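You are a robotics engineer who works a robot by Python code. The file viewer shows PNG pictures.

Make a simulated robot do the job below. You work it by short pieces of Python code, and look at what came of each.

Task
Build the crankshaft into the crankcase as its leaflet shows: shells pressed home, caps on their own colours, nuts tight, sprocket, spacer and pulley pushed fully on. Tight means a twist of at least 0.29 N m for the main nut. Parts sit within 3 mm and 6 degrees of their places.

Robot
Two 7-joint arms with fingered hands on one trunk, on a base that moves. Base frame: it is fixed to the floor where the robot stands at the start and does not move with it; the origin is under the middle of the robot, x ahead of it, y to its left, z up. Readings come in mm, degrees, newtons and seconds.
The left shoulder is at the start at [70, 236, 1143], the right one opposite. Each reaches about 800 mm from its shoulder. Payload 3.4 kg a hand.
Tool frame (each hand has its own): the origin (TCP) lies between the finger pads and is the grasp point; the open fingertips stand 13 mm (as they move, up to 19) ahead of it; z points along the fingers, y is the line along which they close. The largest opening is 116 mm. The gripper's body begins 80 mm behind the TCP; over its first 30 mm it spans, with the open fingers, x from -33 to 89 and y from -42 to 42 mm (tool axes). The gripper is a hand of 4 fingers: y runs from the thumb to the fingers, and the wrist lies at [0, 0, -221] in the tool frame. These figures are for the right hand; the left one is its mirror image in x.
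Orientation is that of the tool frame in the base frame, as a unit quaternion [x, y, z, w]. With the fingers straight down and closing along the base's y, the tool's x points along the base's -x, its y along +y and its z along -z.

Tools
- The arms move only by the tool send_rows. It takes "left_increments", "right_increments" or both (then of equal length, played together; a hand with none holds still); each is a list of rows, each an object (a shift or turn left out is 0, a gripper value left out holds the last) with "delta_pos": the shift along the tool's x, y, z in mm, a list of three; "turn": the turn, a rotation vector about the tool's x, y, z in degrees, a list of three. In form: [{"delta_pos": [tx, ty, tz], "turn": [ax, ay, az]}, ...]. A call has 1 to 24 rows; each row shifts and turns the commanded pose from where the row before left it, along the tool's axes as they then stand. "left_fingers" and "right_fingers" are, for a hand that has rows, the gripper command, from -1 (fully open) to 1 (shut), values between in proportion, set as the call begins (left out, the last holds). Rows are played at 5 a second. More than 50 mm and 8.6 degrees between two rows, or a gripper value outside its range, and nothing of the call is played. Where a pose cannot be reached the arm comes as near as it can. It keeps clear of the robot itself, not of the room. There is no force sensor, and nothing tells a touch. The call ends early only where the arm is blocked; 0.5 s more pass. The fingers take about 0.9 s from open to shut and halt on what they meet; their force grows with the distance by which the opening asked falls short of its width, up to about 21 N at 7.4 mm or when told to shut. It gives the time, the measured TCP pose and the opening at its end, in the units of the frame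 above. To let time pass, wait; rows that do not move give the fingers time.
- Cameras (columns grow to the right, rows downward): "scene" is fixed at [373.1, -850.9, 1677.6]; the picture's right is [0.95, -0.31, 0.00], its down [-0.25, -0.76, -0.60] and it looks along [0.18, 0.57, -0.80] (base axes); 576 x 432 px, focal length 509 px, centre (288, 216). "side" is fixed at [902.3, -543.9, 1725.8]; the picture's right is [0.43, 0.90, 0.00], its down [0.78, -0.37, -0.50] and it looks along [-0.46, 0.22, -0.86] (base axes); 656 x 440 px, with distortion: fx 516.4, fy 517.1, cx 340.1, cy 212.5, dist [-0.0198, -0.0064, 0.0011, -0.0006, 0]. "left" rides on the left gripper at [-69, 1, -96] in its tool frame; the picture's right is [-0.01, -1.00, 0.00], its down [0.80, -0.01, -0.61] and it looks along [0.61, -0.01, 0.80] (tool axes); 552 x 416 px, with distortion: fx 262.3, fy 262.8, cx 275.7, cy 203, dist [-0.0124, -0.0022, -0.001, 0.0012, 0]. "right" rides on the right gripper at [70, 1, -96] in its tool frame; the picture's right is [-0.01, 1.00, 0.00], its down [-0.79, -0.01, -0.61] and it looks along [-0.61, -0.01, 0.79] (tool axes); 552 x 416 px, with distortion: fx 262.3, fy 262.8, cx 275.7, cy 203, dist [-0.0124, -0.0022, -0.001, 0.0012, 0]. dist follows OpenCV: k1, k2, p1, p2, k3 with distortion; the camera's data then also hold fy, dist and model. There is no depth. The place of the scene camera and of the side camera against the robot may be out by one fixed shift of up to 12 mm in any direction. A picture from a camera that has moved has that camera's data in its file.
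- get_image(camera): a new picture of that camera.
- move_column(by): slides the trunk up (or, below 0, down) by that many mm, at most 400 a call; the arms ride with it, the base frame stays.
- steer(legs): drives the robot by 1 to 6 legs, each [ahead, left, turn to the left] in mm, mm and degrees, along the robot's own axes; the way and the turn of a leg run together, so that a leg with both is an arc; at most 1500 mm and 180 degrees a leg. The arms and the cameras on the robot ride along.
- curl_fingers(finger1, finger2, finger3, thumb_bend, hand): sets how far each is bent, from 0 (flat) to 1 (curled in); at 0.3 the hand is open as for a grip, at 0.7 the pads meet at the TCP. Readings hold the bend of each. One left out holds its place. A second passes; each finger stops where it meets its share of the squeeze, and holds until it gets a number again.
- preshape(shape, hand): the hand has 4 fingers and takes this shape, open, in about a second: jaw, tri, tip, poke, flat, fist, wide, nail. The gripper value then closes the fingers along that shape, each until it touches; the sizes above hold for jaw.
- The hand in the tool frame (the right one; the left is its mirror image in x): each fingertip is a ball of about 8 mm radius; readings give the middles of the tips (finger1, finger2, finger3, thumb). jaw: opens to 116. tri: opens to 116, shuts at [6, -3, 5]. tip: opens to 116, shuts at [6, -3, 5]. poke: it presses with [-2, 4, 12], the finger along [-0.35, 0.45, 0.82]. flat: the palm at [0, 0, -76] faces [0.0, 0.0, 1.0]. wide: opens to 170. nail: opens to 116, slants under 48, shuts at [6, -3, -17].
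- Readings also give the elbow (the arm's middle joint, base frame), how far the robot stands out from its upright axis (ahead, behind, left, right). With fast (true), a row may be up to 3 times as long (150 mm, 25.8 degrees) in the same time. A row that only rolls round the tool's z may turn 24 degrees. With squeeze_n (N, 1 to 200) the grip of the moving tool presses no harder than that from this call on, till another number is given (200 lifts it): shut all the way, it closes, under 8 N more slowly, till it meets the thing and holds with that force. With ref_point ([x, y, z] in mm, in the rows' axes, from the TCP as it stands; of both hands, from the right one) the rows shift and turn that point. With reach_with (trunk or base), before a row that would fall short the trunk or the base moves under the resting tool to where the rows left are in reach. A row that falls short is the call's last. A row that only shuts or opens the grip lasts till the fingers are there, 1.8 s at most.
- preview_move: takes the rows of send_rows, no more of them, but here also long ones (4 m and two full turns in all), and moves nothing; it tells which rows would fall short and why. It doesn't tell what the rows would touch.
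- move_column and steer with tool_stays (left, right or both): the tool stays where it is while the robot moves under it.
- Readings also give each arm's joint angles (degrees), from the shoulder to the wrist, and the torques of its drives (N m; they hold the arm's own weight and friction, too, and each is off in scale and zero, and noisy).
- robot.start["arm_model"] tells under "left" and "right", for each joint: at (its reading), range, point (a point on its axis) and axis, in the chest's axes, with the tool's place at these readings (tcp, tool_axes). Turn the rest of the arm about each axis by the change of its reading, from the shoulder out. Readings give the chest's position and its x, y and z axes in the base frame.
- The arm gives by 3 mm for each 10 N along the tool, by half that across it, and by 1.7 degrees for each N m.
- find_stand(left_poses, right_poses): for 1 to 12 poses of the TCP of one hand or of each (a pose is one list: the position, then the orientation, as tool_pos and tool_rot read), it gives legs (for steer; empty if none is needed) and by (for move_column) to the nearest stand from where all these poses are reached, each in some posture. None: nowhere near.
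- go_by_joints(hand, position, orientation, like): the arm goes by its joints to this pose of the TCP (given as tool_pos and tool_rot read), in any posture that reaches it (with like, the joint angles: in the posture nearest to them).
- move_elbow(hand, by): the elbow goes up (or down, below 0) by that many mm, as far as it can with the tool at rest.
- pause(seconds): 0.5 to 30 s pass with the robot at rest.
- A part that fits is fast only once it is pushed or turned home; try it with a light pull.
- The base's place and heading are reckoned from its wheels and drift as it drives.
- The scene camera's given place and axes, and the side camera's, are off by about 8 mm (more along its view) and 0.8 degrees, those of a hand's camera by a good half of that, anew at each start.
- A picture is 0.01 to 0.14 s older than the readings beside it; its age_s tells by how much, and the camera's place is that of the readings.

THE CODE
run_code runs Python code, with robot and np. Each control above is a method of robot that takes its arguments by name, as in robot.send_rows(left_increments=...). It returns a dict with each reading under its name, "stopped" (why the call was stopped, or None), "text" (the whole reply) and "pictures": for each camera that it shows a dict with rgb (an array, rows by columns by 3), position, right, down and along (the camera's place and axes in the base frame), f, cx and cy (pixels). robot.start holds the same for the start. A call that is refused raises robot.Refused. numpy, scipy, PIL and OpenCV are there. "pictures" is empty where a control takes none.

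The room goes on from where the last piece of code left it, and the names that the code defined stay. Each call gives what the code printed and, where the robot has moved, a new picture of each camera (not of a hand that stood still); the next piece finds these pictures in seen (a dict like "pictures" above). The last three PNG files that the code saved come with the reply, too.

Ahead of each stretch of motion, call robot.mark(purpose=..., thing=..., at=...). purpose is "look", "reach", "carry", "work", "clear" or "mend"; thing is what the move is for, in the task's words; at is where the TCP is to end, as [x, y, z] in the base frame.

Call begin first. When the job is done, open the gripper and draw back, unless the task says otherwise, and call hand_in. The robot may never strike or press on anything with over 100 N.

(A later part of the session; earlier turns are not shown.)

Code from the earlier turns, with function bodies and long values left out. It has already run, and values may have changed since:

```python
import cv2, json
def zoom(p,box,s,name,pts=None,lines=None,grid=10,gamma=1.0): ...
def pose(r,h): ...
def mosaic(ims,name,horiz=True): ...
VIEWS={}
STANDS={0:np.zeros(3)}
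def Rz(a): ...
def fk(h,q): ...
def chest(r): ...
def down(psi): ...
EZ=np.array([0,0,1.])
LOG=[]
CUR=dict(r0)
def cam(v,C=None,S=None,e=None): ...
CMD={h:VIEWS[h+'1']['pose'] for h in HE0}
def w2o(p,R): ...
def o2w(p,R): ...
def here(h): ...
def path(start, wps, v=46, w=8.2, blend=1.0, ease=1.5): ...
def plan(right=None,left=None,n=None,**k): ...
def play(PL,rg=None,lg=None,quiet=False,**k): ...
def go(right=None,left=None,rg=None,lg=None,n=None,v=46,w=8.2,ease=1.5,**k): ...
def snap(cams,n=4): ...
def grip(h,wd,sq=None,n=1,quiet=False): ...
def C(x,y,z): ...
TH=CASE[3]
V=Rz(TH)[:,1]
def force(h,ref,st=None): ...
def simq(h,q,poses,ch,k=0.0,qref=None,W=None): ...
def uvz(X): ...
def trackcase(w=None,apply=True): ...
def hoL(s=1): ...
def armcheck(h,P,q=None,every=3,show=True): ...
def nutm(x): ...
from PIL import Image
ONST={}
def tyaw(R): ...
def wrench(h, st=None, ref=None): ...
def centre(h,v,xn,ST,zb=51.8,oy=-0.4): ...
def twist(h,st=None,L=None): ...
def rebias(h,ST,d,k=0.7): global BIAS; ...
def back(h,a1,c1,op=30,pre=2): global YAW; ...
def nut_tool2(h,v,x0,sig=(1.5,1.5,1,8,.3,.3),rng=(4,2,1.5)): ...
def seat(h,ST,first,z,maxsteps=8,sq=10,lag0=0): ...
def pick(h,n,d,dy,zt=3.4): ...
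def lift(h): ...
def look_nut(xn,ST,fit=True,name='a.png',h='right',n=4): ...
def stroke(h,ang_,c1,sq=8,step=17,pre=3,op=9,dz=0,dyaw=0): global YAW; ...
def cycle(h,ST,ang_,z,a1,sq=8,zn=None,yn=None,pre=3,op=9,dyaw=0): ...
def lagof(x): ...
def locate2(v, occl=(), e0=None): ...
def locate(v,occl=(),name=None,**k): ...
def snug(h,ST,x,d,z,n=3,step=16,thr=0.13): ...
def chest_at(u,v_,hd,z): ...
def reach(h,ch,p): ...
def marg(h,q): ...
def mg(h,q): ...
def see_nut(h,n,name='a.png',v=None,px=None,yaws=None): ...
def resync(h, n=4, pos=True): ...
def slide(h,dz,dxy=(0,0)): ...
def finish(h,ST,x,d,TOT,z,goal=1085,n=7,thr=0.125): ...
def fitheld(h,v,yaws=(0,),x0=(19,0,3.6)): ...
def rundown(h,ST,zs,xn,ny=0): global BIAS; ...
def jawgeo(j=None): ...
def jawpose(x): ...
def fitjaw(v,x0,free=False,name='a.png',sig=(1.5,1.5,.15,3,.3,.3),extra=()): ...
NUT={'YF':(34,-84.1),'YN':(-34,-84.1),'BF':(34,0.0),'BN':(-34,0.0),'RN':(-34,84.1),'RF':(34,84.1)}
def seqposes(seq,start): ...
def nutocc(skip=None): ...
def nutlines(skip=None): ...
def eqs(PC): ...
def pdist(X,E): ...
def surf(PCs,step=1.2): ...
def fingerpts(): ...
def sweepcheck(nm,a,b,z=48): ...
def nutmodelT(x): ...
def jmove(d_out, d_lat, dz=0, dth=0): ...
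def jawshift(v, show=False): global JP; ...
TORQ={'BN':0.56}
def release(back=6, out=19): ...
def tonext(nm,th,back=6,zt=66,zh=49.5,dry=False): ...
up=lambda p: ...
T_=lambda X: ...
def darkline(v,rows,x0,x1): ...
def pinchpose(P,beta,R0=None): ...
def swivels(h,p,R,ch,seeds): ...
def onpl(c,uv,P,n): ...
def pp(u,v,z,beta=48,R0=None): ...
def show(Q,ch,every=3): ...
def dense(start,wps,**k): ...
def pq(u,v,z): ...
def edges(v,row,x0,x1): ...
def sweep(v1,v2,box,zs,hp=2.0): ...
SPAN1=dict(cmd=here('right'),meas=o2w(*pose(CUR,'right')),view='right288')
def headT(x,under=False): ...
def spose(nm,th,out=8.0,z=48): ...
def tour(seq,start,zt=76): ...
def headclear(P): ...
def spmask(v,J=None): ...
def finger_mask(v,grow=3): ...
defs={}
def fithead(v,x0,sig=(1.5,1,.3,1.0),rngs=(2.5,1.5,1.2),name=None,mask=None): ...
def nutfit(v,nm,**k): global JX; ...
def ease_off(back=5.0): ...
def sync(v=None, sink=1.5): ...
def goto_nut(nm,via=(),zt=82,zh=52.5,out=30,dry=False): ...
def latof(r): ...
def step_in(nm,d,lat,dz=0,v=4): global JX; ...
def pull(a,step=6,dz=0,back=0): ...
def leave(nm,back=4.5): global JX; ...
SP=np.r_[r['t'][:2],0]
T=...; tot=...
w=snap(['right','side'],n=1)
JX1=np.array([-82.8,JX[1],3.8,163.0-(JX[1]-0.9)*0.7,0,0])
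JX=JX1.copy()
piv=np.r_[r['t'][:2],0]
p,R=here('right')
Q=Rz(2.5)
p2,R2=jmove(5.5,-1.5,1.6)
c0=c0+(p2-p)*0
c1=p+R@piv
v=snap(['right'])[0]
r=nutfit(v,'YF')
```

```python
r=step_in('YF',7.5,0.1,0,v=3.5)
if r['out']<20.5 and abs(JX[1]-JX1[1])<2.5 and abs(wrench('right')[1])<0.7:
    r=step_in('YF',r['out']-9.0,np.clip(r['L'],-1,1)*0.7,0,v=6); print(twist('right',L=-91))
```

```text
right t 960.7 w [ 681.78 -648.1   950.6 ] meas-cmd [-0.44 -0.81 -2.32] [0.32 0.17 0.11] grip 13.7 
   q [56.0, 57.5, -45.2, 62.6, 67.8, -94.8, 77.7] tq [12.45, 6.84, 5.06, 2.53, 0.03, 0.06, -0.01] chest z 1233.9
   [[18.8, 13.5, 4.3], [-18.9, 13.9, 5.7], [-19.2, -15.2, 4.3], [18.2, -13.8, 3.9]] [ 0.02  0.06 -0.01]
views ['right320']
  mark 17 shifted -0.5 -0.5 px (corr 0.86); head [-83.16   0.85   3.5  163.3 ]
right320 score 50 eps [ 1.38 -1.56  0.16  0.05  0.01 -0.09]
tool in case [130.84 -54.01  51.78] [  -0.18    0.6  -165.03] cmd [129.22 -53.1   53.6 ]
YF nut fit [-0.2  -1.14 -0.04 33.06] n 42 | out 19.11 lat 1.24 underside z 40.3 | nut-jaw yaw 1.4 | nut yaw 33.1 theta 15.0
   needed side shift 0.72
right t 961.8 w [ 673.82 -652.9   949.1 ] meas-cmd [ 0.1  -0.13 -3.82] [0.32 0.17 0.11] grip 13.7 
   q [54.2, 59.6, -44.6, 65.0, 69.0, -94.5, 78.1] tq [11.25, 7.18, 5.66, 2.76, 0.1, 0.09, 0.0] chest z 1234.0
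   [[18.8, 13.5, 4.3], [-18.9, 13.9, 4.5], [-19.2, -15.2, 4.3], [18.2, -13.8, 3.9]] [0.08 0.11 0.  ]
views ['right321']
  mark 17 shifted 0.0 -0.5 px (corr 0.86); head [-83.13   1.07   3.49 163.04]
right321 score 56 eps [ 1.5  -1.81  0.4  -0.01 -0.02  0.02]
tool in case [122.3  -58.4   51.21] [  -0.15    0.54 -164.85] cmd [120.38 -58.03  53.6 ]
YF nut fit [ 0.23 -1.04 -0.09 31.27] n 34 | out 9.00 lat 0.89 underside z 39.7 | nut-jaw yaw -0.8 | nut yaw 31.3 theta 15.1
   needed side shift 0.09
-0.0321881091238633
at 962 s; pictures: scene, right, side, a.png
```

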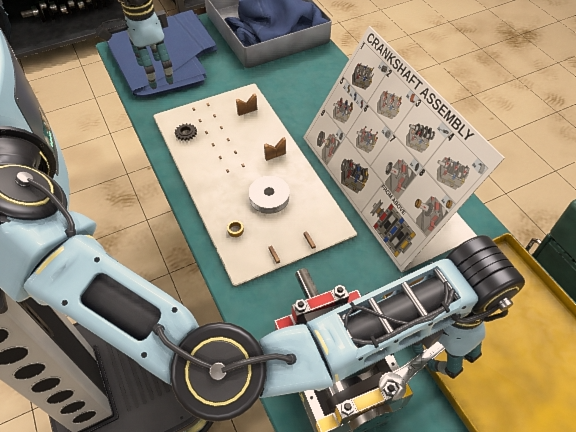

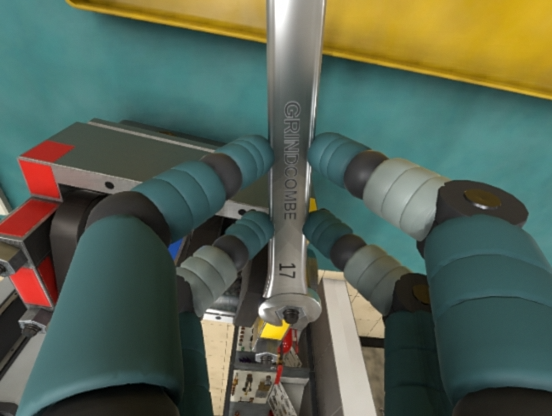

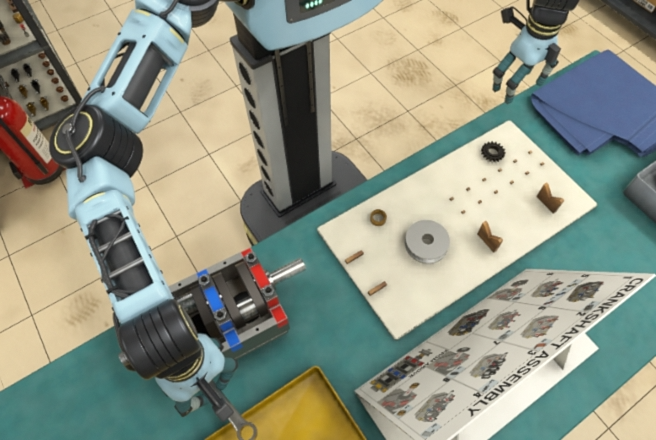

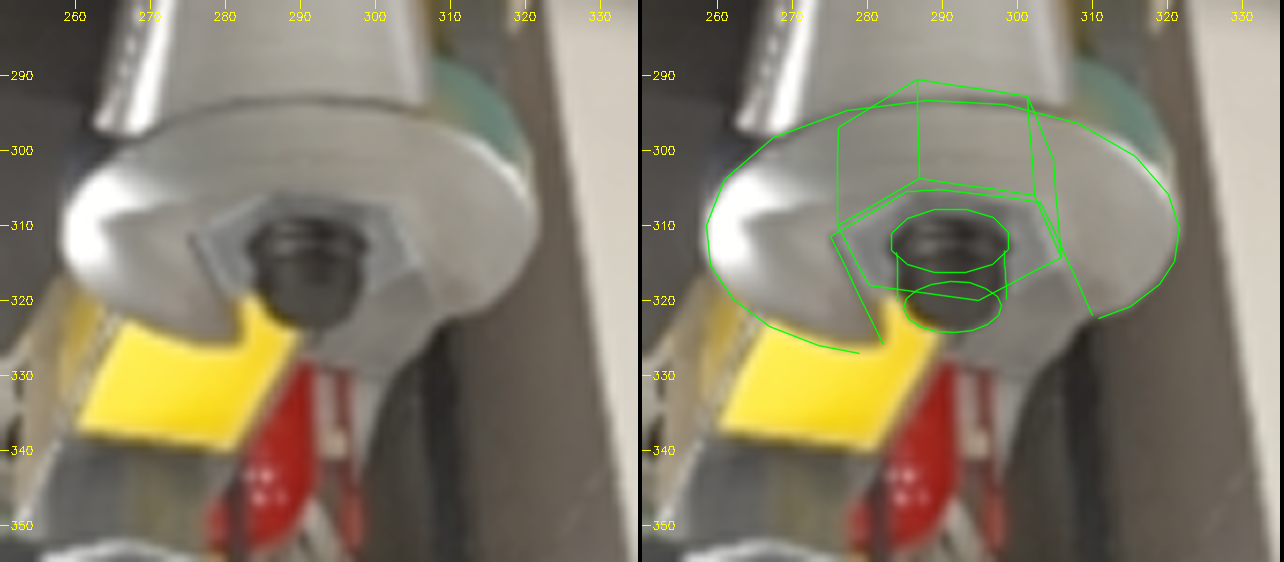

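```python
SP=np.r_[r['t'][:2],0]; print(SP)
T=pull(25,dz=0.2); tot=25
while T<0.52 and tot<60:
    a=min(20,max(5,(0.58-T)/0.018)); T=pull(a); tot+=a
print(tot)
w=snap(['right','side'],n=1); print(tyaw(here('right')[1])-TH+180); trackcase(w[1],apply=False)
zoom(cam(w[0]),(250,280,335,355),8,'a.png',gamma=.75)
```

```text
[-92.     2.84   0.  ]
right t 963.6 w [ 680.13 -691.38  951.  ] meas-cmd [ 0.94  0.87 -2.12] [ 0.35  0.21 -0.07] grip 13.8 
   q [56.1, 58.0, -42.2, 55.2, 66.0, -94.3, 94.6] tq [11.73, 9.25, 5.1, 1.84, -0.87, 0.4, 0.05] chest z 1232.9
  wrench [-0.83  0.47  0.05] twist 0.391 side force 3.7 tips [[19.1, 12.7, 4.3], [-18.5, 13.4, 5.5], [-19.2, -15.2, 4.3], [18.2, -13.8, 3.9]]
right t 965.0 w [ 677.44 -705.85  949.  ] meas-cmd [ 1.11  3.   -4.12] [ 0.23 -0.03  0.17] grip 14.2 
   q [55.2, 59.0, -40.8, 54.2, 65.6, -94.0, 102.9] tq [9.05, 10.55, 3.77, 0.86, -0.87, -1.16, 0.09] chest z 1234.1
  wrench [-1.1  -0.94  0.09] twist 0.541 side force 4.9 tips [[19.1, 12.7, 4.3], [-18.5, 13.4, 5.5], [-19.2, -15.2, 4.3], [18.0, -14.4, 4.4]]
35.50299609076143
views ['right322', 'side322']
339.5017505311611
case moved [ 0.01  0.84 -0.   -0.07]
at 965 s; pictures: scene, right, side, a.png
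```

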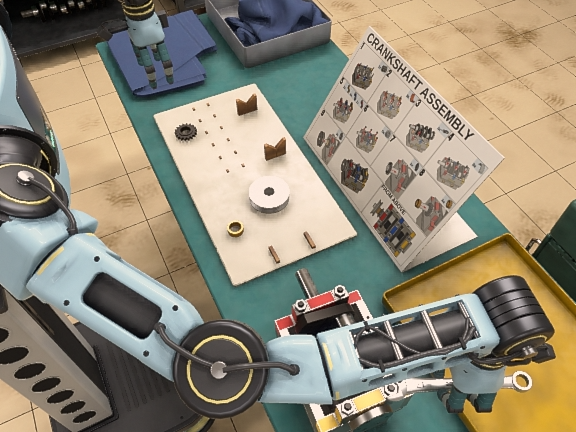

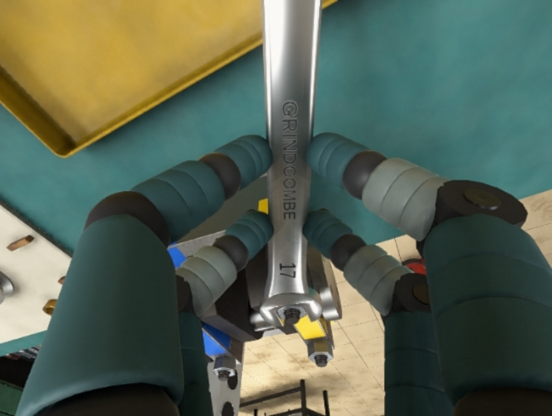

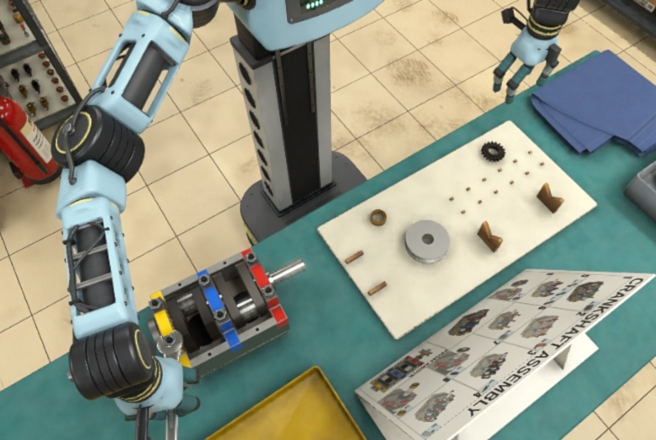

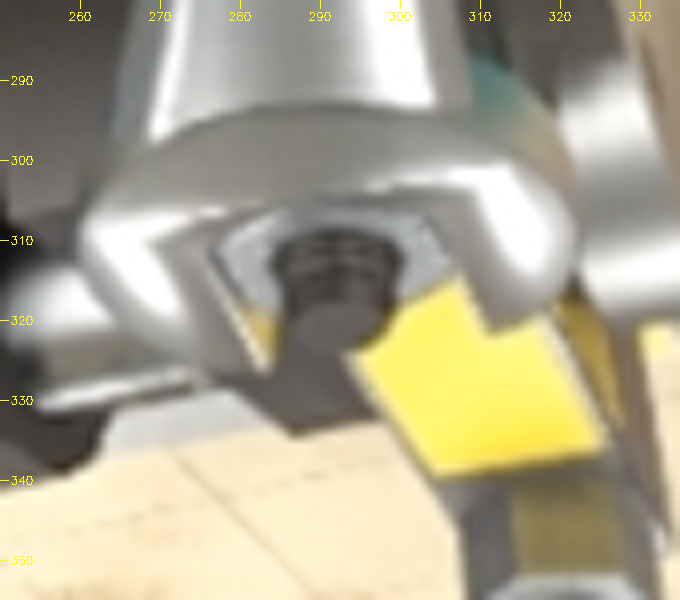

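```python
TORQ['YF']=0.56
r=leave('YF'); print(TORQ)
def rot(v,box,s): 
    im=VIEWS[v]['pic']['rgb'][box[1]:box[3],box[0]:box[2]]; return np.array(Image.fromarray(im).resize((im.shape[1]*s,im.shape[0]*s),Image.LANCZOS).rotate(180))
mosaic([rot('right289',(190,315,310,416),6),rot('right284',(155,0,275,101),6)],'a.png')
mosaic([rot('right281',(135,10,345,125),4),rot('right284',(330,0,552,115),4)],'c.png',horiz=False)
```

```text
eased: wrench [-0.07 -0.87 -0.09] twist -0.060
right t 968.3 w [ 699.12 -700.22  950.6 ] meas-cmd [-0.71 -0.21 -2.82] [0.35 0.08 0.07] grip 14.7 
   q [62.4, 52.2, -42.9, 43.3, 61.1, -93.8, 94.8] tq [12.26, 6.04, 3.95, 3.44, 0.11, -0.04, 0.05] chest z 1234.0
[[19.1, 12.7, 4.3], [-19.6, 12.3, 3.9], [-19.2, -15.2, 4.3], [17.6, -14.1, 3.7]]
views ['right323']
  mark 17 shifted -1.0 0.0 px (corr 0.37); head [-83.28   0.45   3.47 163.43]
right323 score 82 eps [-1.89 -2.12 -0.28 -0.12 -0.01 -0.06]
tool in case [ 141.44 -108.13   51.77] [  0.1   -0.23 163.99] cmd [ 143.47 -106.83   54.1 ]
YF nut fit [-0.39 -0.5   0.04 -0.2 ] n 53 | out 27.64 lat 1.23 underside z 40.4 | nut-jaw yaw -0.8 | nut yaw 59.8 theta 344.0
{'BN': 0.56, 'YN': 0.68, 'RN': np.float64(0.6152244912393121), 'RF': 0.56, 'BF': 0.54, 'YF': 0.56}
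at 968 s; pictures: scene, right, side, b.png, a.png, c.png
```

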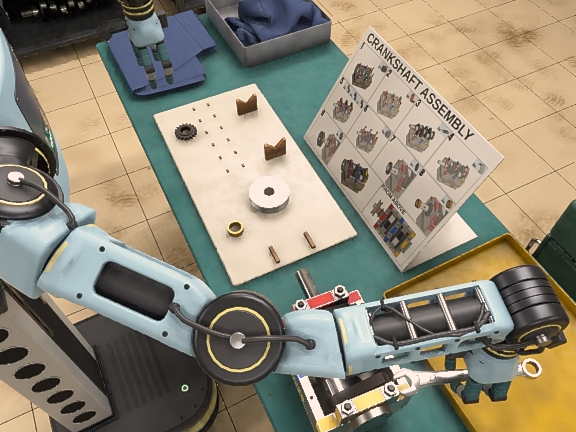

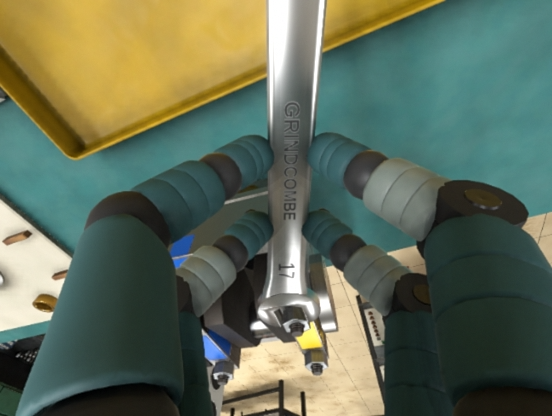

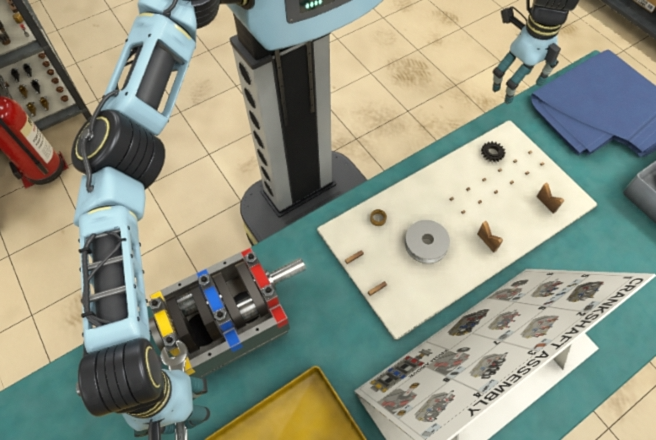

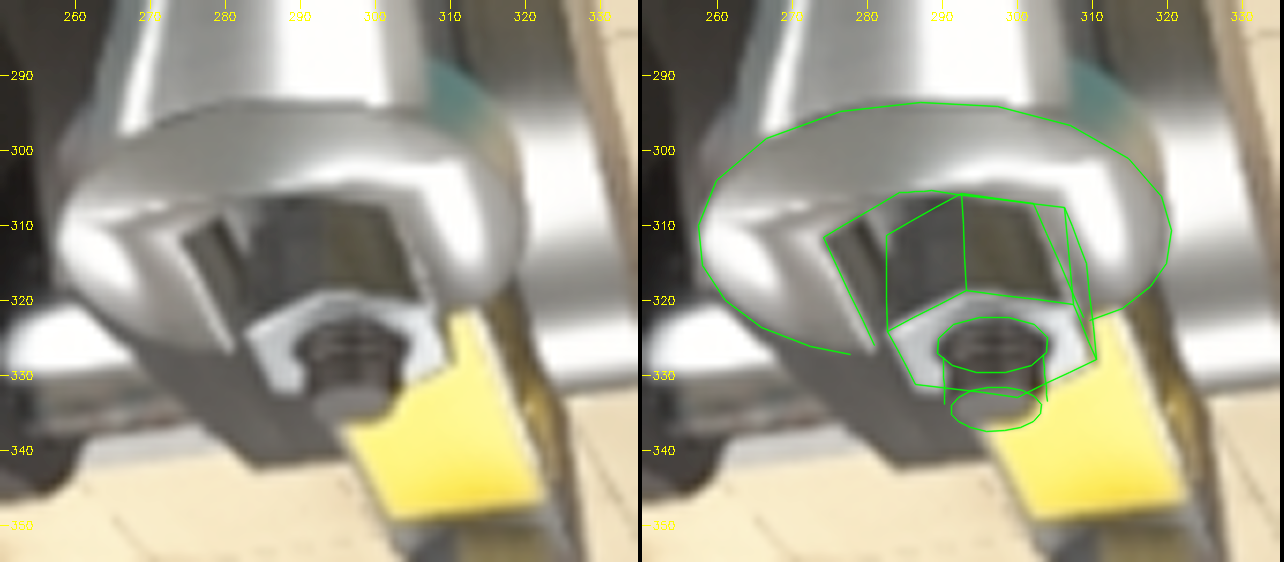

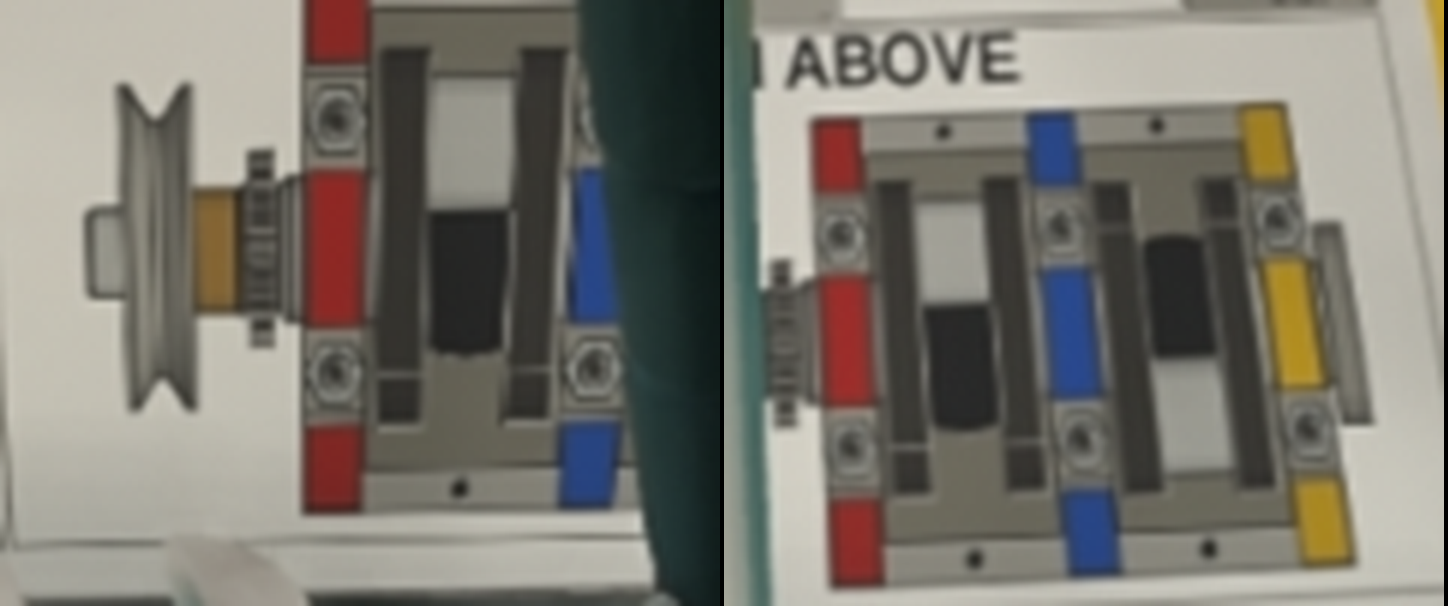

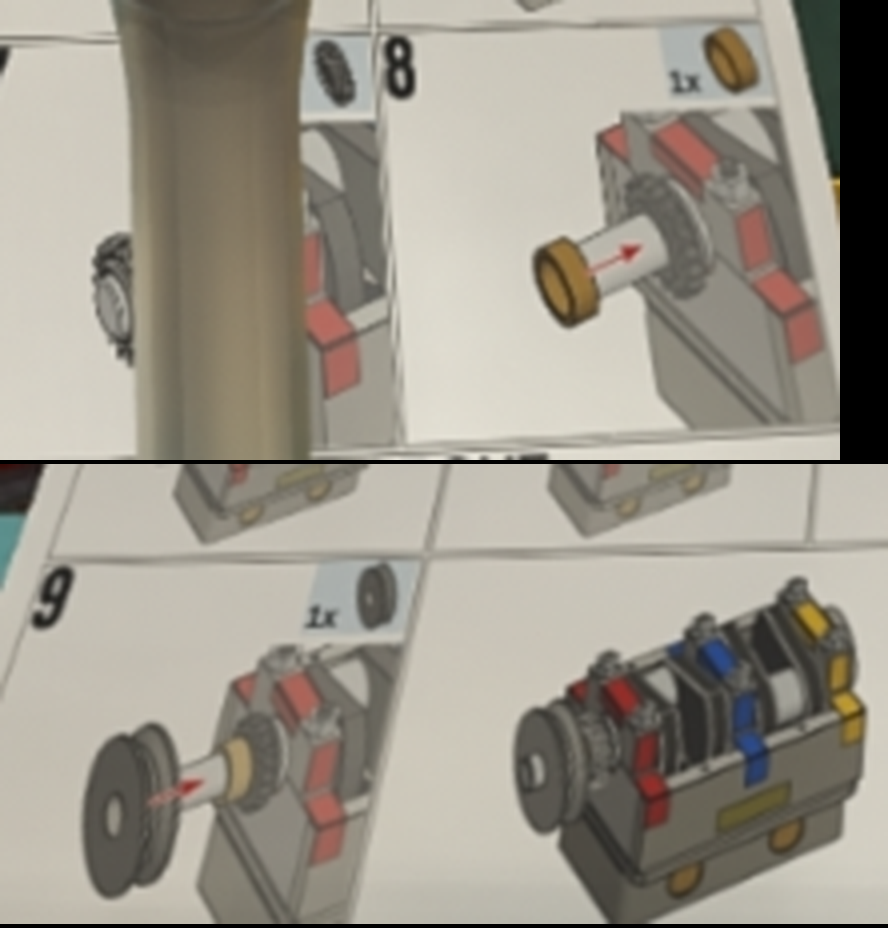

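```python
JX1=np.array([-83.1,0.6,3.5,163.4,0,0]); JX=JX1.copy()
p,R=here('right'); y0=tyaw(R); pm,Rm=SPAN1['meas']; y1=tyaw(Rm)+360; y0=y0%360; print(y0,y1)
tgt=pm+np.array([0,0,32.]); a=np.r_[p[:2],990]; b=np.r_[pm[:2],975]
wps=[(np.r_[p[:2],980],R,14)]+[(a+(b-a)*s,down(y0+(y1-y0)*s)) for s in (1/3,2/3,1)]+[(tgt,down(y1),26)]
PL=plan(right=wps,v=30,w=8.3,ease=2); Q=armcheck('right',PL['right'],every=5); print(min(mg('right',q) for q in Q)); headclear(PL['right'])
robot.mark(purpose='carry',thing='spanner back to its rests',at=w2o(pm,Rm)[0].round().tolist())
play(PL); print(CUR['right_fingertips'])
w=snap(['right']); mosaic([zoom(cam(v),(220,0,370,340),3,None,grid=20) for v in ('right289',w[0])],'a.png')
```

```text
167.6120607957547 367.18103711810534
0 [ 64  52 -43  42  61 -94  94] elbow [ 318 -680 1171] wrist [ 604 -784 1178] tcp [ 604 -784  957]
5 [ 58  58 -43  62  66 -99  83] elbow [ 293 -699 1167] wrist [ 594 -737 1203] tcp [ 594 -737  982]
10 [  54   61  -45   82   71 -100   59] elbow [ 279 -707 1162] wrist [ 576 -658 1206] tcp [ 576 -658  985]
15 [  54   59  -48   94   73 -101   33] elbow [ 284 -701 1156] wrist [ 559 -579 1203] tcp [ 559 -579  982]
20 [  56   53  -53  102   72 -102    6] elbow [ 304 -683 1147] wrist [ 542 -500 1200] tcp [ 542 -500  979]
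25 [  60   44  -60  105   71 -103  -22] elbow [ 332 -650 1139] wrist [ 525 -422 1197] tcp [ 525 -421  976]
30 [ 54  40 -67 101  63 -93 -34] elbow [ 329 -634 1110] wrist [ 520 -396 1111] tcp [ 520 -396  889]
33 [ 50  39 -70  96  59 -86 -35] elbow [ 324 -627 1094] wrist [ 520 -396 1061] tcp [ 520 -396  839]
12.223259848058177
spanner/finger clearance 5/70 11/73 18/76 20/73 21/70 21/68 22/67 22/59 23/52 27/47 32/46 33/47 30/50 29/45 31/39 35/34 42/32 44/34 48/39 56/48 65/59 75/70 89/81 107/92 127/104 148/118 164/132 167/134 165/129 164/123 167/119 174/119 181/123 184/124
right t 976.8 w [ 566.32 -322.    841.2 ] meas-cmd [-0.2  3.7  2. ] [ 0.57  0.04 -0.11] grip 14.6 
   q [49.9, 38.6, -69.5, 95.8, 59.5, -86.3, -35.5] tq [11.99, 2.28, 5.7, 2.94, 0.09, 0.03, -0.01] chest z 1234.7
[[19.1, 14.6, 3.9], [-19.3, 13.0, 5.5], [-19.2, -15.2, 4.3], [19.4, -14.1, 3.9]]
views ['right324']
at 977 s; pictures: scene, right, side, a.png
```

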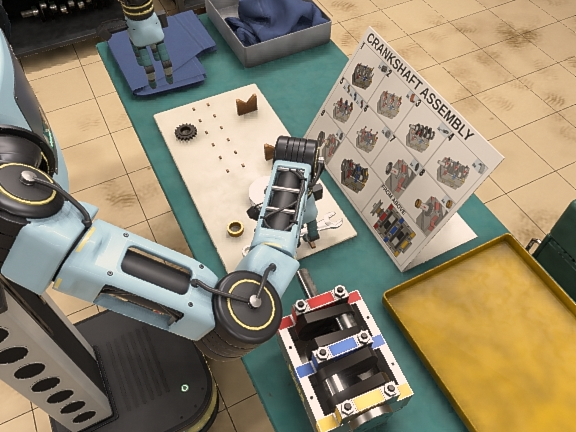

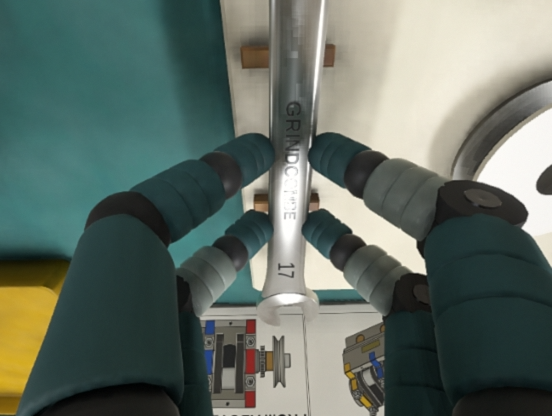

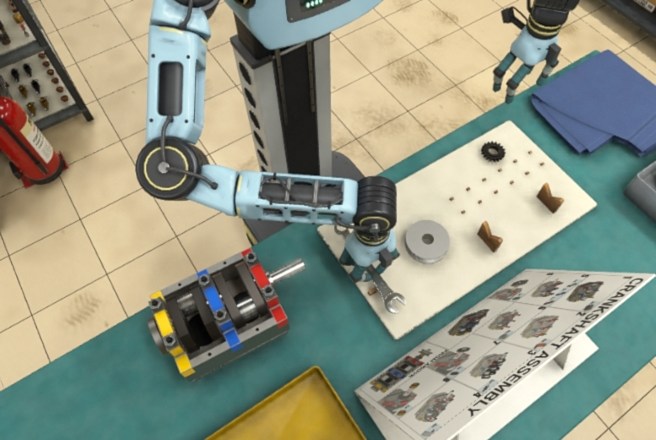

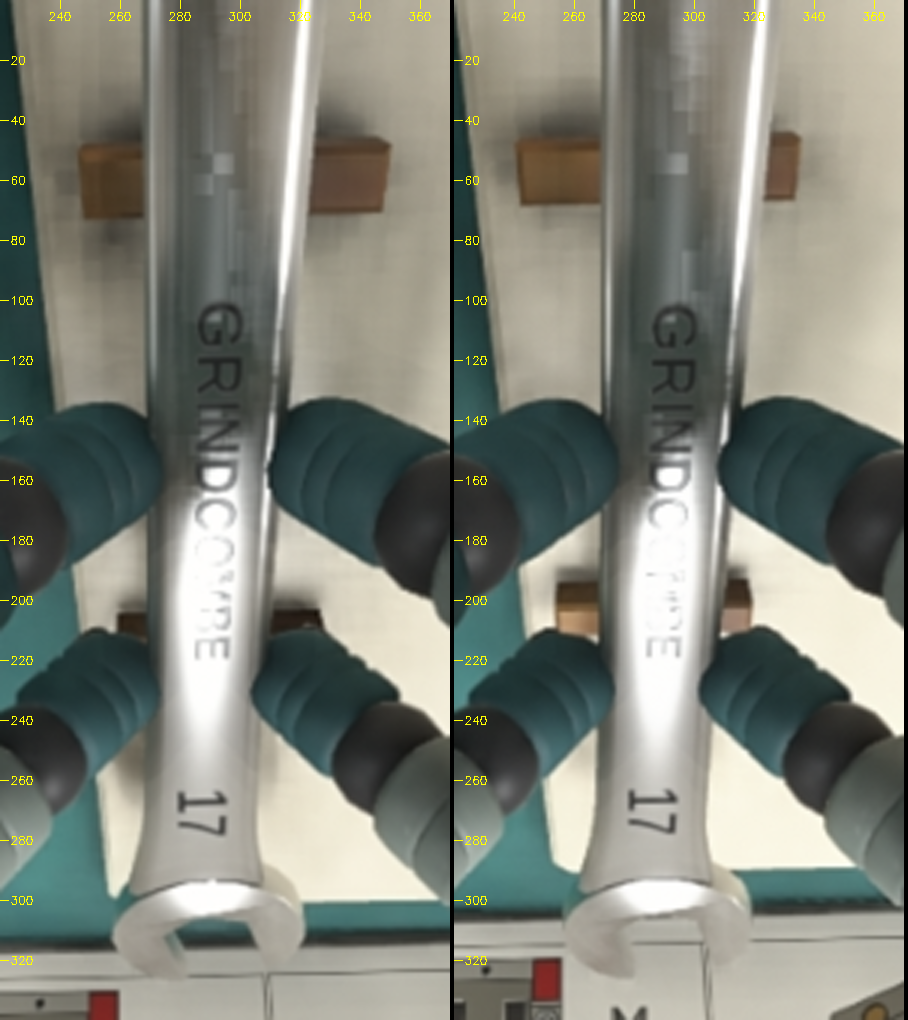

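```python
p,R=here('right'); REFF=dict(CUR); t=p+R@np.array([0.5,-1.5,0]); t[2]=806.0
go(right=[(t+EZ*8,R),(t,R,5)],v=14); force('right',REFF)
z=o2w(*pose(CUR,'right'))[0][2]
if z>808.8: go(right=[(t-EZ*(z-807.5),R)],v=3)
robot.mark(purpose='clear',thing='spanner',at=w2o(t+EZ*100,R)[0].round().tolist())
grip('right',36); SPANNER=False
w=snap(['right','left']); zoom(cam(w[0]),(220,0,370,340),3,'a.png',grid=20)
```

```text
right t 978.2 w [ 565.98 -324.9   808.1 ] meas-cmd [-0.21  2.35  2.1 ] [ 0.57  0.04 -0.11] grip 14.7 
   q [47.5, 37.4, -70.8, 92.1, 57.2, -82.2, -36.9] tq [10.15, 2.49, 4.79, 3.44, 0.12, -0.08, 0.04] chest z 1234.7
   push on the world F [-4.69 -1.55 -0.9 ] M [ 0.27 -0.96 -0.06]
right t 979.2 w [ 565.88 -324.7   806.6 ] meas-cmd [-0.31  2.55  0.6 ] [ 0.57  0.04 -0.11] grip 37.0 
   q [47.4, 37.3, -70.9, 92.0, 57.1, -82.1, -36.9] tq [11.09, 2.37, 5.12, 3.29, 0.05, -0.01, 0.02] chest z 1234.7
   tips [[19.6, 26.3, 4.1], [-19.8, 26.1, 3.6], [-19.6, -26.0, 3.4], [19.4, -25.7, 3.8]]
views ['right325', 'left325']
at 979 s; pictures: scene, right, side, a.png
```

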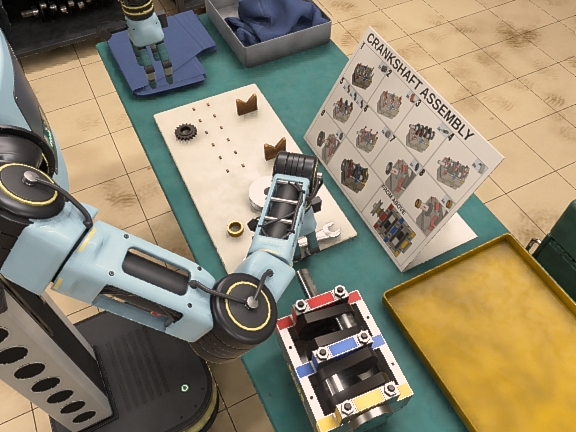

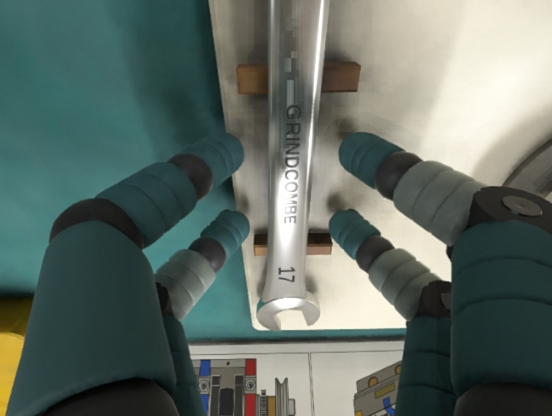

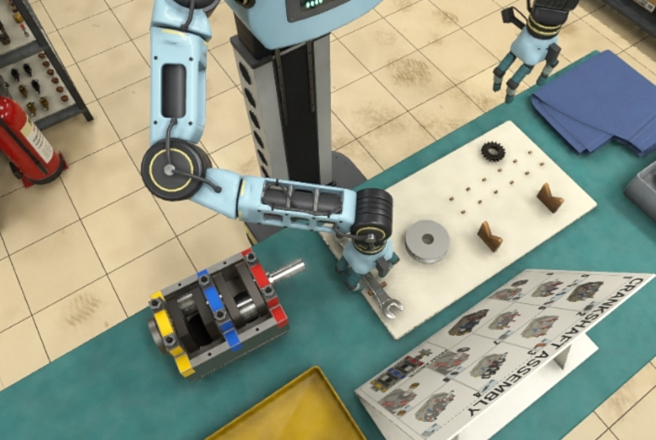

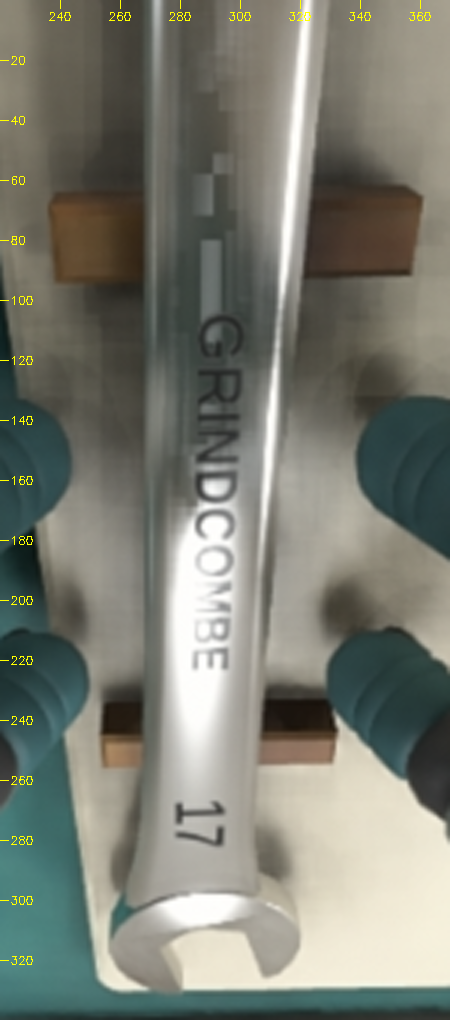

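```python
vs=snap(['scene','side','left','right']); print(vs)
mosaic([cv2.resize(VIEWS[v]['pic']['rgb'],None,fx=1.5,fy=1.5,interpolation=cv2.INTER_CUBIC) for v in vs[:2]],'a.png')
mosaic([cv2.resize(VIEWS[v]['pic']['rgb'],None,fx=1.5,fy=1.5,interpolation=cv2.INTER_CUBIC) for v in vs[2:]],'b.png')
print({k:v for k,v in CUR.items() if k not in('pictures','text')})
```

```text
views ['scene326', 'side326', 'left326', 'right326']
['scene326', 'side326', 'left326', 'right326']
{'stopped': None, 'clock': 979.2, 'left_tool_pos': [380.7, 106.2, 964.8], 'left_tool_rot': [0.997, 0.081, 0.001, 0.002], 'left_grip_width': 69.9, 'left_shape': 'jaw', 'left_bend': [0.46, 0.46, 0.46, 0.46], 'left_fingertips': [[-18.3, 42.4, 4.7], [19.0, 43.5, 5.3], [19.5, -43.1, 4.9], [-18.6, -42.7, 4.9]], 'left_joint angles': [34.0, 79.9, -41.7, 132.4, -101.1, 90.1, 138.0], 'left_joint torques': [3.75, 8.36, 4.81, 1.89, -0.05, 0.0, 0.0], 'left_elbow': [121.0, 274.6, 1189.8], 'right_tool_pos': [564.5, -319.8, 806.6], 'right_tool_rot': [-0.068, 0.998, 0.005, 0.0], 'right_grip_width': 37.0, 'right_shape': 'jaw', 'right_bend': [0.58, 0.58, 0.58, 0.57], 'right_fingertips': [[19.6, 26.3, 4.1], [-19.8, 26.1, 3.6], [-19.6, -26.0, 3.4], [19.4, -25.7, 3.8]], 'right_joint angles': [47.4, 37.3, -70.9, 92.0, 57.1, -82.1, -36.9], 'right_joint torques': [11.09, 2.37, 5.12, 3.29, 0.05, -0.01, 0.02], 'right_elbow': [395.4, -569.7, 1083.9], 'trunk travel left (down, up)': [-742.0, 198.0], 'robot x, y, heading': [84.8, -240.7, 9.9], 'stands out': [507.0, 263.0, 572.0, 453.0], 'chest position': [88.9, -240.4, 1234.7], 'chest axes': [[0.9849, 0.1732, -0.0022], [-0.1732, 0.9849, -0.0006], [0.002, 0.0009, 1.0]], 'arm_model': {'left': {'at': [107.52, 8.52, -73.75, 82.61, -74.25, 110.16, -10.6], 'range': [[-66.0, 170.0], [-23.0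, 147.0], [-147.0, 147.0], [2.0, 144.0], [-164.0, 164.0], [-115.0, 115.0], [-172.0, 172.0]], 'point': [[67.7, 171.1, -0.1], [67.7, 238.0, -0.2], [145.1, 250.2, 24.4], [327.0, 251.5, 90.6], [370.2, 169.7, 131.7], [405.7, -20.6, 203.4], [405.8, -20.7, 148.4]], 'axis': [[0.0, -1.0, 0.0017], [-0.303, 0.0016, 0.953], [-0.9425, -0.1487, -0.2994], [0.3304, -0.2783, -0.9019], [-0.1716, 0.9219, -0.3473], [0.983, 0.1838, 0.0024], [-0.0029, 0.0024, 1.0]], 'slides': [False, False, False, False, False, False, False], 'tcp': [406.3, -21.1, -18.0], 'tool_axes': [[-1.0, 0.0001, -0.0029], [0.0001, 1.0, -0.0024], [0.0029, -0.0024, -1.0]]}, 'right': {'at': [44.44, 110.96, -13.78, 107.6, -63.82, 114.76, 102.79], 'range': [[-66.0, 170.0], [-23.0, 147.0], [-147.0, 147.0], [2.0, 144.0], [-164.0, 164.0], [-115.0, 115.0], [-172.0, 172.0]], 'point': [[67.7, -167.3, 0.5], [67.7, -234.2, 0.6], [47.2, -310.8, 21.7], [23.4, -491.9, 85.7], [109.8, -498.5, 138.2], [292.3, -456.8, 225.1], [292.5, -457.0, 170.1]], 'axis': [[0.0, -1.0, 0.0017], [-0.7126, -0.0012, -0.7016], [-0.2509, -0.9334, 0.2564], [-0.4666, 0.3487, 0.8128], [0.8843, 0.2019, 0.421], [-0.2214, 0.9752, -0.0026], [0.003, -0.002, -1.0]], 'slides': [False, False, False, False, False, False, False], 'tcp': [293.0, -457.3, 3.7], 'tool_axes': [[-1.0, -0.0001, -0.003], [-0.0001, 1.0, -0.002], [0.003, -0.002, -1.0]]}}, "left joints allow a turn about the tool's z of": [310.0, -40.0], "right joints allow a turn about the tool's z of": [250.0, -140.0]}
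at 979 s; pictures: a.png, b.png
```

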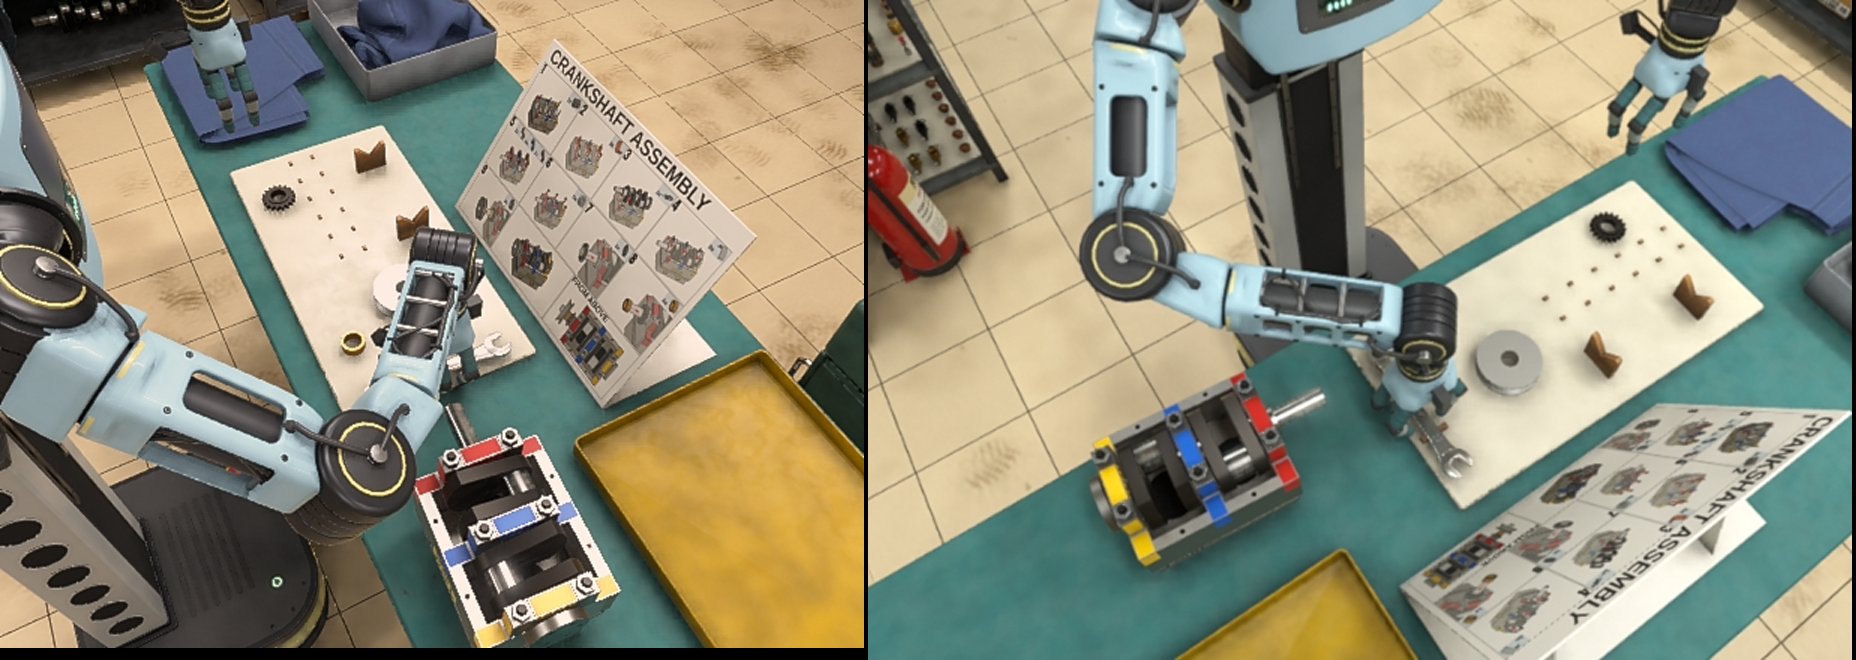

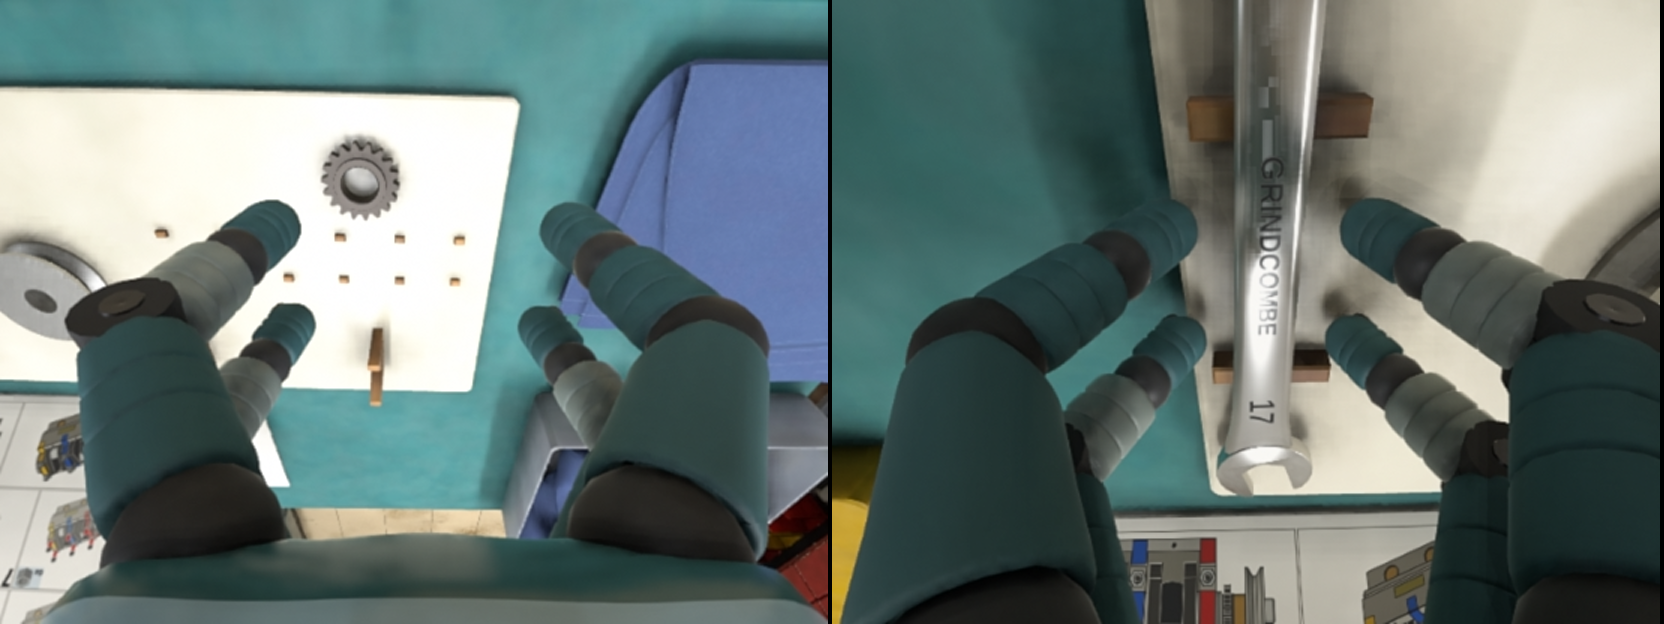

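```python
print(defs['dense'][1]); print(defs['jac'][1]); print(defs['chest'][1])
def densep(p0,wps,step=25,astep=8):
    f,n=path(p0,wps,v=step,w=astep,ease=0.5); return [f((i+1)/n) for i in range(n)]
SPK=np.array([423.7,68.6,790.3]); SPC=np.array([465.,-245,790.3]); PUL=np.array([555.5,-183.5,790.3])
RB=down(TH-90)
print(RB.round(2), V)
for z in (1090,1120,1150,1180):
    ch=chest(CUR); ch=(np.r_[ch[0][:2],z],ch[1])
    P=densep(CMD['left'],[w2o(SPK+[0,0,15],down(TH+180)),w2o(SPK+[0,0,110],down(TH+180)),w2o(C(0,190,0),hoL(1)),w2o(C(0,108,0),hoL(1))])
    ch0=chest(CUR)
    Q=simq('left',CUR['left_joint angles'],P,ch); Q=np.array(Q)
    print(z,'left end',Q[-1].round(),'minmargin',min(mg('left',q) for q in Q).round(), 'elbow',(ch[0]+ch[1]@fk('left',Q[-1])[2][3][0]).round())
    p,R=here('right')
    P=densep(CMD['right'],[w2o(np.r_[p[:2],990],R),w2o(C(0,-145,95),RB),w2o(C(0,-138,3),RB)])
    Q=np.array(simq('right',CUR['right_joint angles'],P,ch0))
    Q2=simq('right',Q[-1],[P[-1]]*1,ch0)
    for zz in np.linspace(ch0[0][2],z,8): Q2=simq('right',Q2[-1],[P[-1]],(np.r_[ch[0][:2],zz],ch[1]))
    print('   right at 1235',Q[-1].round(),'minmargin',min(mg('right',q) for q in Q).round(),' lowered',Q2[-1].round(),'elbow',(ch[0]+ch[1]@fk('right',Q2[-1])[2][3][0]).round())
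```

```text
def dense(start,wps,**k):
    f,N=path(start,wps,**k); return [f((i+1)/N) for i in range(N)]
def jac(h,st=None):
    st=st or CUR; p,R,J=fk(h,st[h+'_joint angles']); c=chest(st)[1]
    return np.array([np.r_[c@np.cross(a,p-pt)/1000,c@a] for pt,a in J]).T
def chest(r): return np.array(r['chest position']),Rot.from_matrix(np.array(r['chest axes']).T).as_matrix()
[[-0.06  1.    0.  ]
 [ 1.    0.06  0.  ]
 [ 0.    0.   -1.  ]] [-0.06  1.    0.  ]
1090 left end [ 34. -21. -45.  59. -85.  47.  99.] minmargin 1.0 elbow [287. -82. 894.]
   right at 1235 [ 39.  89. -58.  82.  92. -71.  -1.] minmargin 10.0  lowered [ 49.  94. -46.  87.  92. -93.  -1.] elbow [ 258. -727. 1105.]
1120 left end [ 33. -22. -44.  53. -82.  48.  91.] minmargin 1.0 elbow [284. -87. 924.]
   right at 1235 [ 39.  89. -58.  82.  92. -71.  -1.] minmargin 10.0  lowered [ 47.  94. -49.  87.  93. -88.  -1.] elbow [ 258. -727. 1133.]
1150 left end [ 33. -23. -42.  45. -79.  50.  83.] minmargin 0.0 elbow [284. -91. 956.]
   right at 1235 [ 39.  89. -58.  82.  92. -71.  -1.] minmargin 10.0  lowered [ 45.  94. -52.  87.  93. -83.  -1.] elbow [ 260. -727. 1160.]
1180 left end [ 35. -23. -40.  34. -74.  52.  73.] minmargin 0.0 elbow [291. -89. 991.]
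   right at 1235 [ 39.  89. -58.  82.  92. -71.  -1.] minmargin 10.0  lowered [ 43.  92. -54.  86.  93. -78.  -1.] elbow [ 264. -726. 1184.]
at 979 s; pictures: none, as the robot has not moved
```

```python
bp=[]
for l in LOG:
    b=l.get('robot x, y, heading')
    if b and (not bp or np.abs(np.array(b)-bp[-1]).max()>3): bp.append(np.array(b))
for b in bp: print(b, uvz([b[0],b[1],0])[:2].round())
print(STANDS)
def simall(u,v_,hd,z,show=False):
    ch=chest_at(u,v_,hd,z); ch0=chest(CUR)
    # left: pick at present stand, lift, ride, then to the nose
    P=densep(CMD['left'],[w2o(SPK+[0,0,15],down(TH+180)),w2o(SPK+[0,0,130],down(TH+180))]); Q=simq('left',CUR['left_joint angles'],P,ch0)
    a,b,_=fk('left',Q[-1]); st=(ch[0]+ch[1]@a,ch[1]@b)
    P=densep(st,[(C(0,190,0),hoL(1)),(C(0,108,0),hoL(1))]); Q=np.array(simq('left',Q[-1],P,ch)); out=[Q[-1].round(),min(mg('left',q) for q in Q).round()]
    el=(ch[0]+ch[1]@fk('left',Q[-1])[2][3][0]).round()
    for X in (SPC,PUL):
        P=densep((C(0,108,0),hoL(1)),[(C(0,190,0),hoL(1)),(X+[0,0,90],down(TH+180)),(X+[0,0,15],down(TH+180)),(X+[0,0,90],down(TH+180)),(C(0,190,0),hoL(1)),(C(0,120,0),hoL(1))]); Q=np.array(simq('left',Q[-1],P,ch)); out+=[min(mg('left',q) for q in Q).round()]
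    p,R=here('right')
    P=densep(CMD['right'],[w2o(np.r_[p[:2],1000],R)]); Q=simq('right',CUR['right_joint angles'],P,ch0)
    a,b,_=fk('right',Q[-1]); st=(ch[0]+ch[1]@a,ch[1]@b)
    P=densep(st,[(C(0,-145,95),RB),(C(0,-138,3),RB)]); Q=np.array(simq('right',Q[-1],P,ch))
    print((u,v_,hd,z),'L',out,el,'R',Q[-1].round(),min(mg('right',q) for q in Q).round(),(ch[0]+ch[1]@fk('right',Q[-1])[2][3][0]).round())
for v_ in (-380,-430,-480):
    for z in (1150,1200,1235): simall(60,v_,9.9,z)
```

```text
[  94.1 -156.2   20.1] [  73. -167.]
[  81.2 -800.9   21.7] [ -23. -805.]
[ 119.1 -277.9    8.9] [  82. -291.]
[100.1 -49.7  21.4] [ 93. -62.]
[  84.9 -241.6   10. ] [  53. -251.]
[-133.  -279.9   10.4] [-168. -260.]
[  84.8 -240.7    9.9] [  53. -250.]
{0: array([0., 0., 0.]), 1: array([-2.12, -1.05, -0.26]), 2: array([-2.58, -1.23, -0.26]), 3: array([-1.3 , -2.96, -0.73]), 4: array([-0.23, -5.42, -0.73]), 5: array([ 0.37, -4.32, -0.73]), 6: array([ 0.37, -4.32, -0.73]), 7: array([ 0.37, -4.32, -0.73])}
(60, -380, 9.9, 1150) L [array([ 24.,   1., -44.,  76., -75.,  54.,  94.]), np.float64(21.0), np.float64(9.0), np.float64(13.0)] [ 267. -118.  909.] R [ 46.  94. -52. 111.  90. -83.  24.] 8.0 [ 279. -856. 1160.]
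(60, -380, 9.9, 1200) L [array([ 23.,  -2., -43.,  65., -72.,  57.,  83.]), np.float64(21.0), np.float64(13.0), np.float64(18.0)] [ 266. -132.  958.] R [ 41.  91. -55. 109.  86. -76.  25.] 9.0 [ 286. -854. 1199.]
(60, -380, 9.9, 1235) L [array([ 24.,  -5., -42.,  54., -70.,  60.,  74.]), np.float64(18.0), np.float64(17.0), np.float64(20.0)] [ 271. -145.  997.] R [ 37.  89. -57. 107.  83. -72.  25.] 9.0 [ 292. -852. 1222.]
(60, -430, 9.9, 1150) L [array([ 23.,   9., -42.,  82., -71.,  56.,  95.]), np.float64(21.0), np.float64(10.0), np.float64(14.0)] [ 260. -130.  906.] R [ 45.  89. -50. 117.  87. -86.  34.] 8.0 [ 301. -901. 1145.]
(60, -430, 9.9, 1200) L [array([ 21.,   6., -42.,  72., -69.,  59.,  84.]), np.float64(21.0), np.float64(14.0), np.float64(19.0)] [ 258. -145.  953.] R [ 40.  87. -53. 115.  82. -79.  34.] 9.0 [ 305. -899. 1184.]
(60, -430, 9.9, 1235) L [array([ 22.,   3., -41.,  63., -67.,  62.,  77.]), np.float64(21.0), np.float64(18.0), np.float64(23.0)] [ 262. -157.  988.] R [ 37.  85. -55. 112.  79. -75.  34.] 9.0 [ 310. -897. 1207.]
(60, -480, 9.9, 1150) L [array([ 21.,  16., -40.,  87., -66.,  59.,  94.]), np.float64(21.0), np.float64(11.0), np.float64(14.0)] [ 253. -145.  908.] R [ 45.  82. -48. 121.  84. -91.  43.] 7.0 [ 330. -941. 1122.]
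(60, -480, 9.9, 1200) L [array([ 20.,  13., -40.,  77., -65.,  62.,  84.]), np.float64(21.0), np.float64(16.0), np.float64(20.0)] [ 251. -160.  953.] R [ 40.  80. -51. 119.  78. -84.  43.] 9.0 [ 331. -939. 1160.]
(60, -480, 9.9, 1235) L [array([ 20.,  10., -40.,  68., -64.,  65.,  77.]), np.float64(22.0), np.float64(20.0), np.float64(24.0)] [ 255. -173.  987.] R [ 36.  78. -53. 117.  74. -80.  43.] 9.0 [ 333. -936. 1184.]
at 979 s; pictures: none, as the robot has not moved
```

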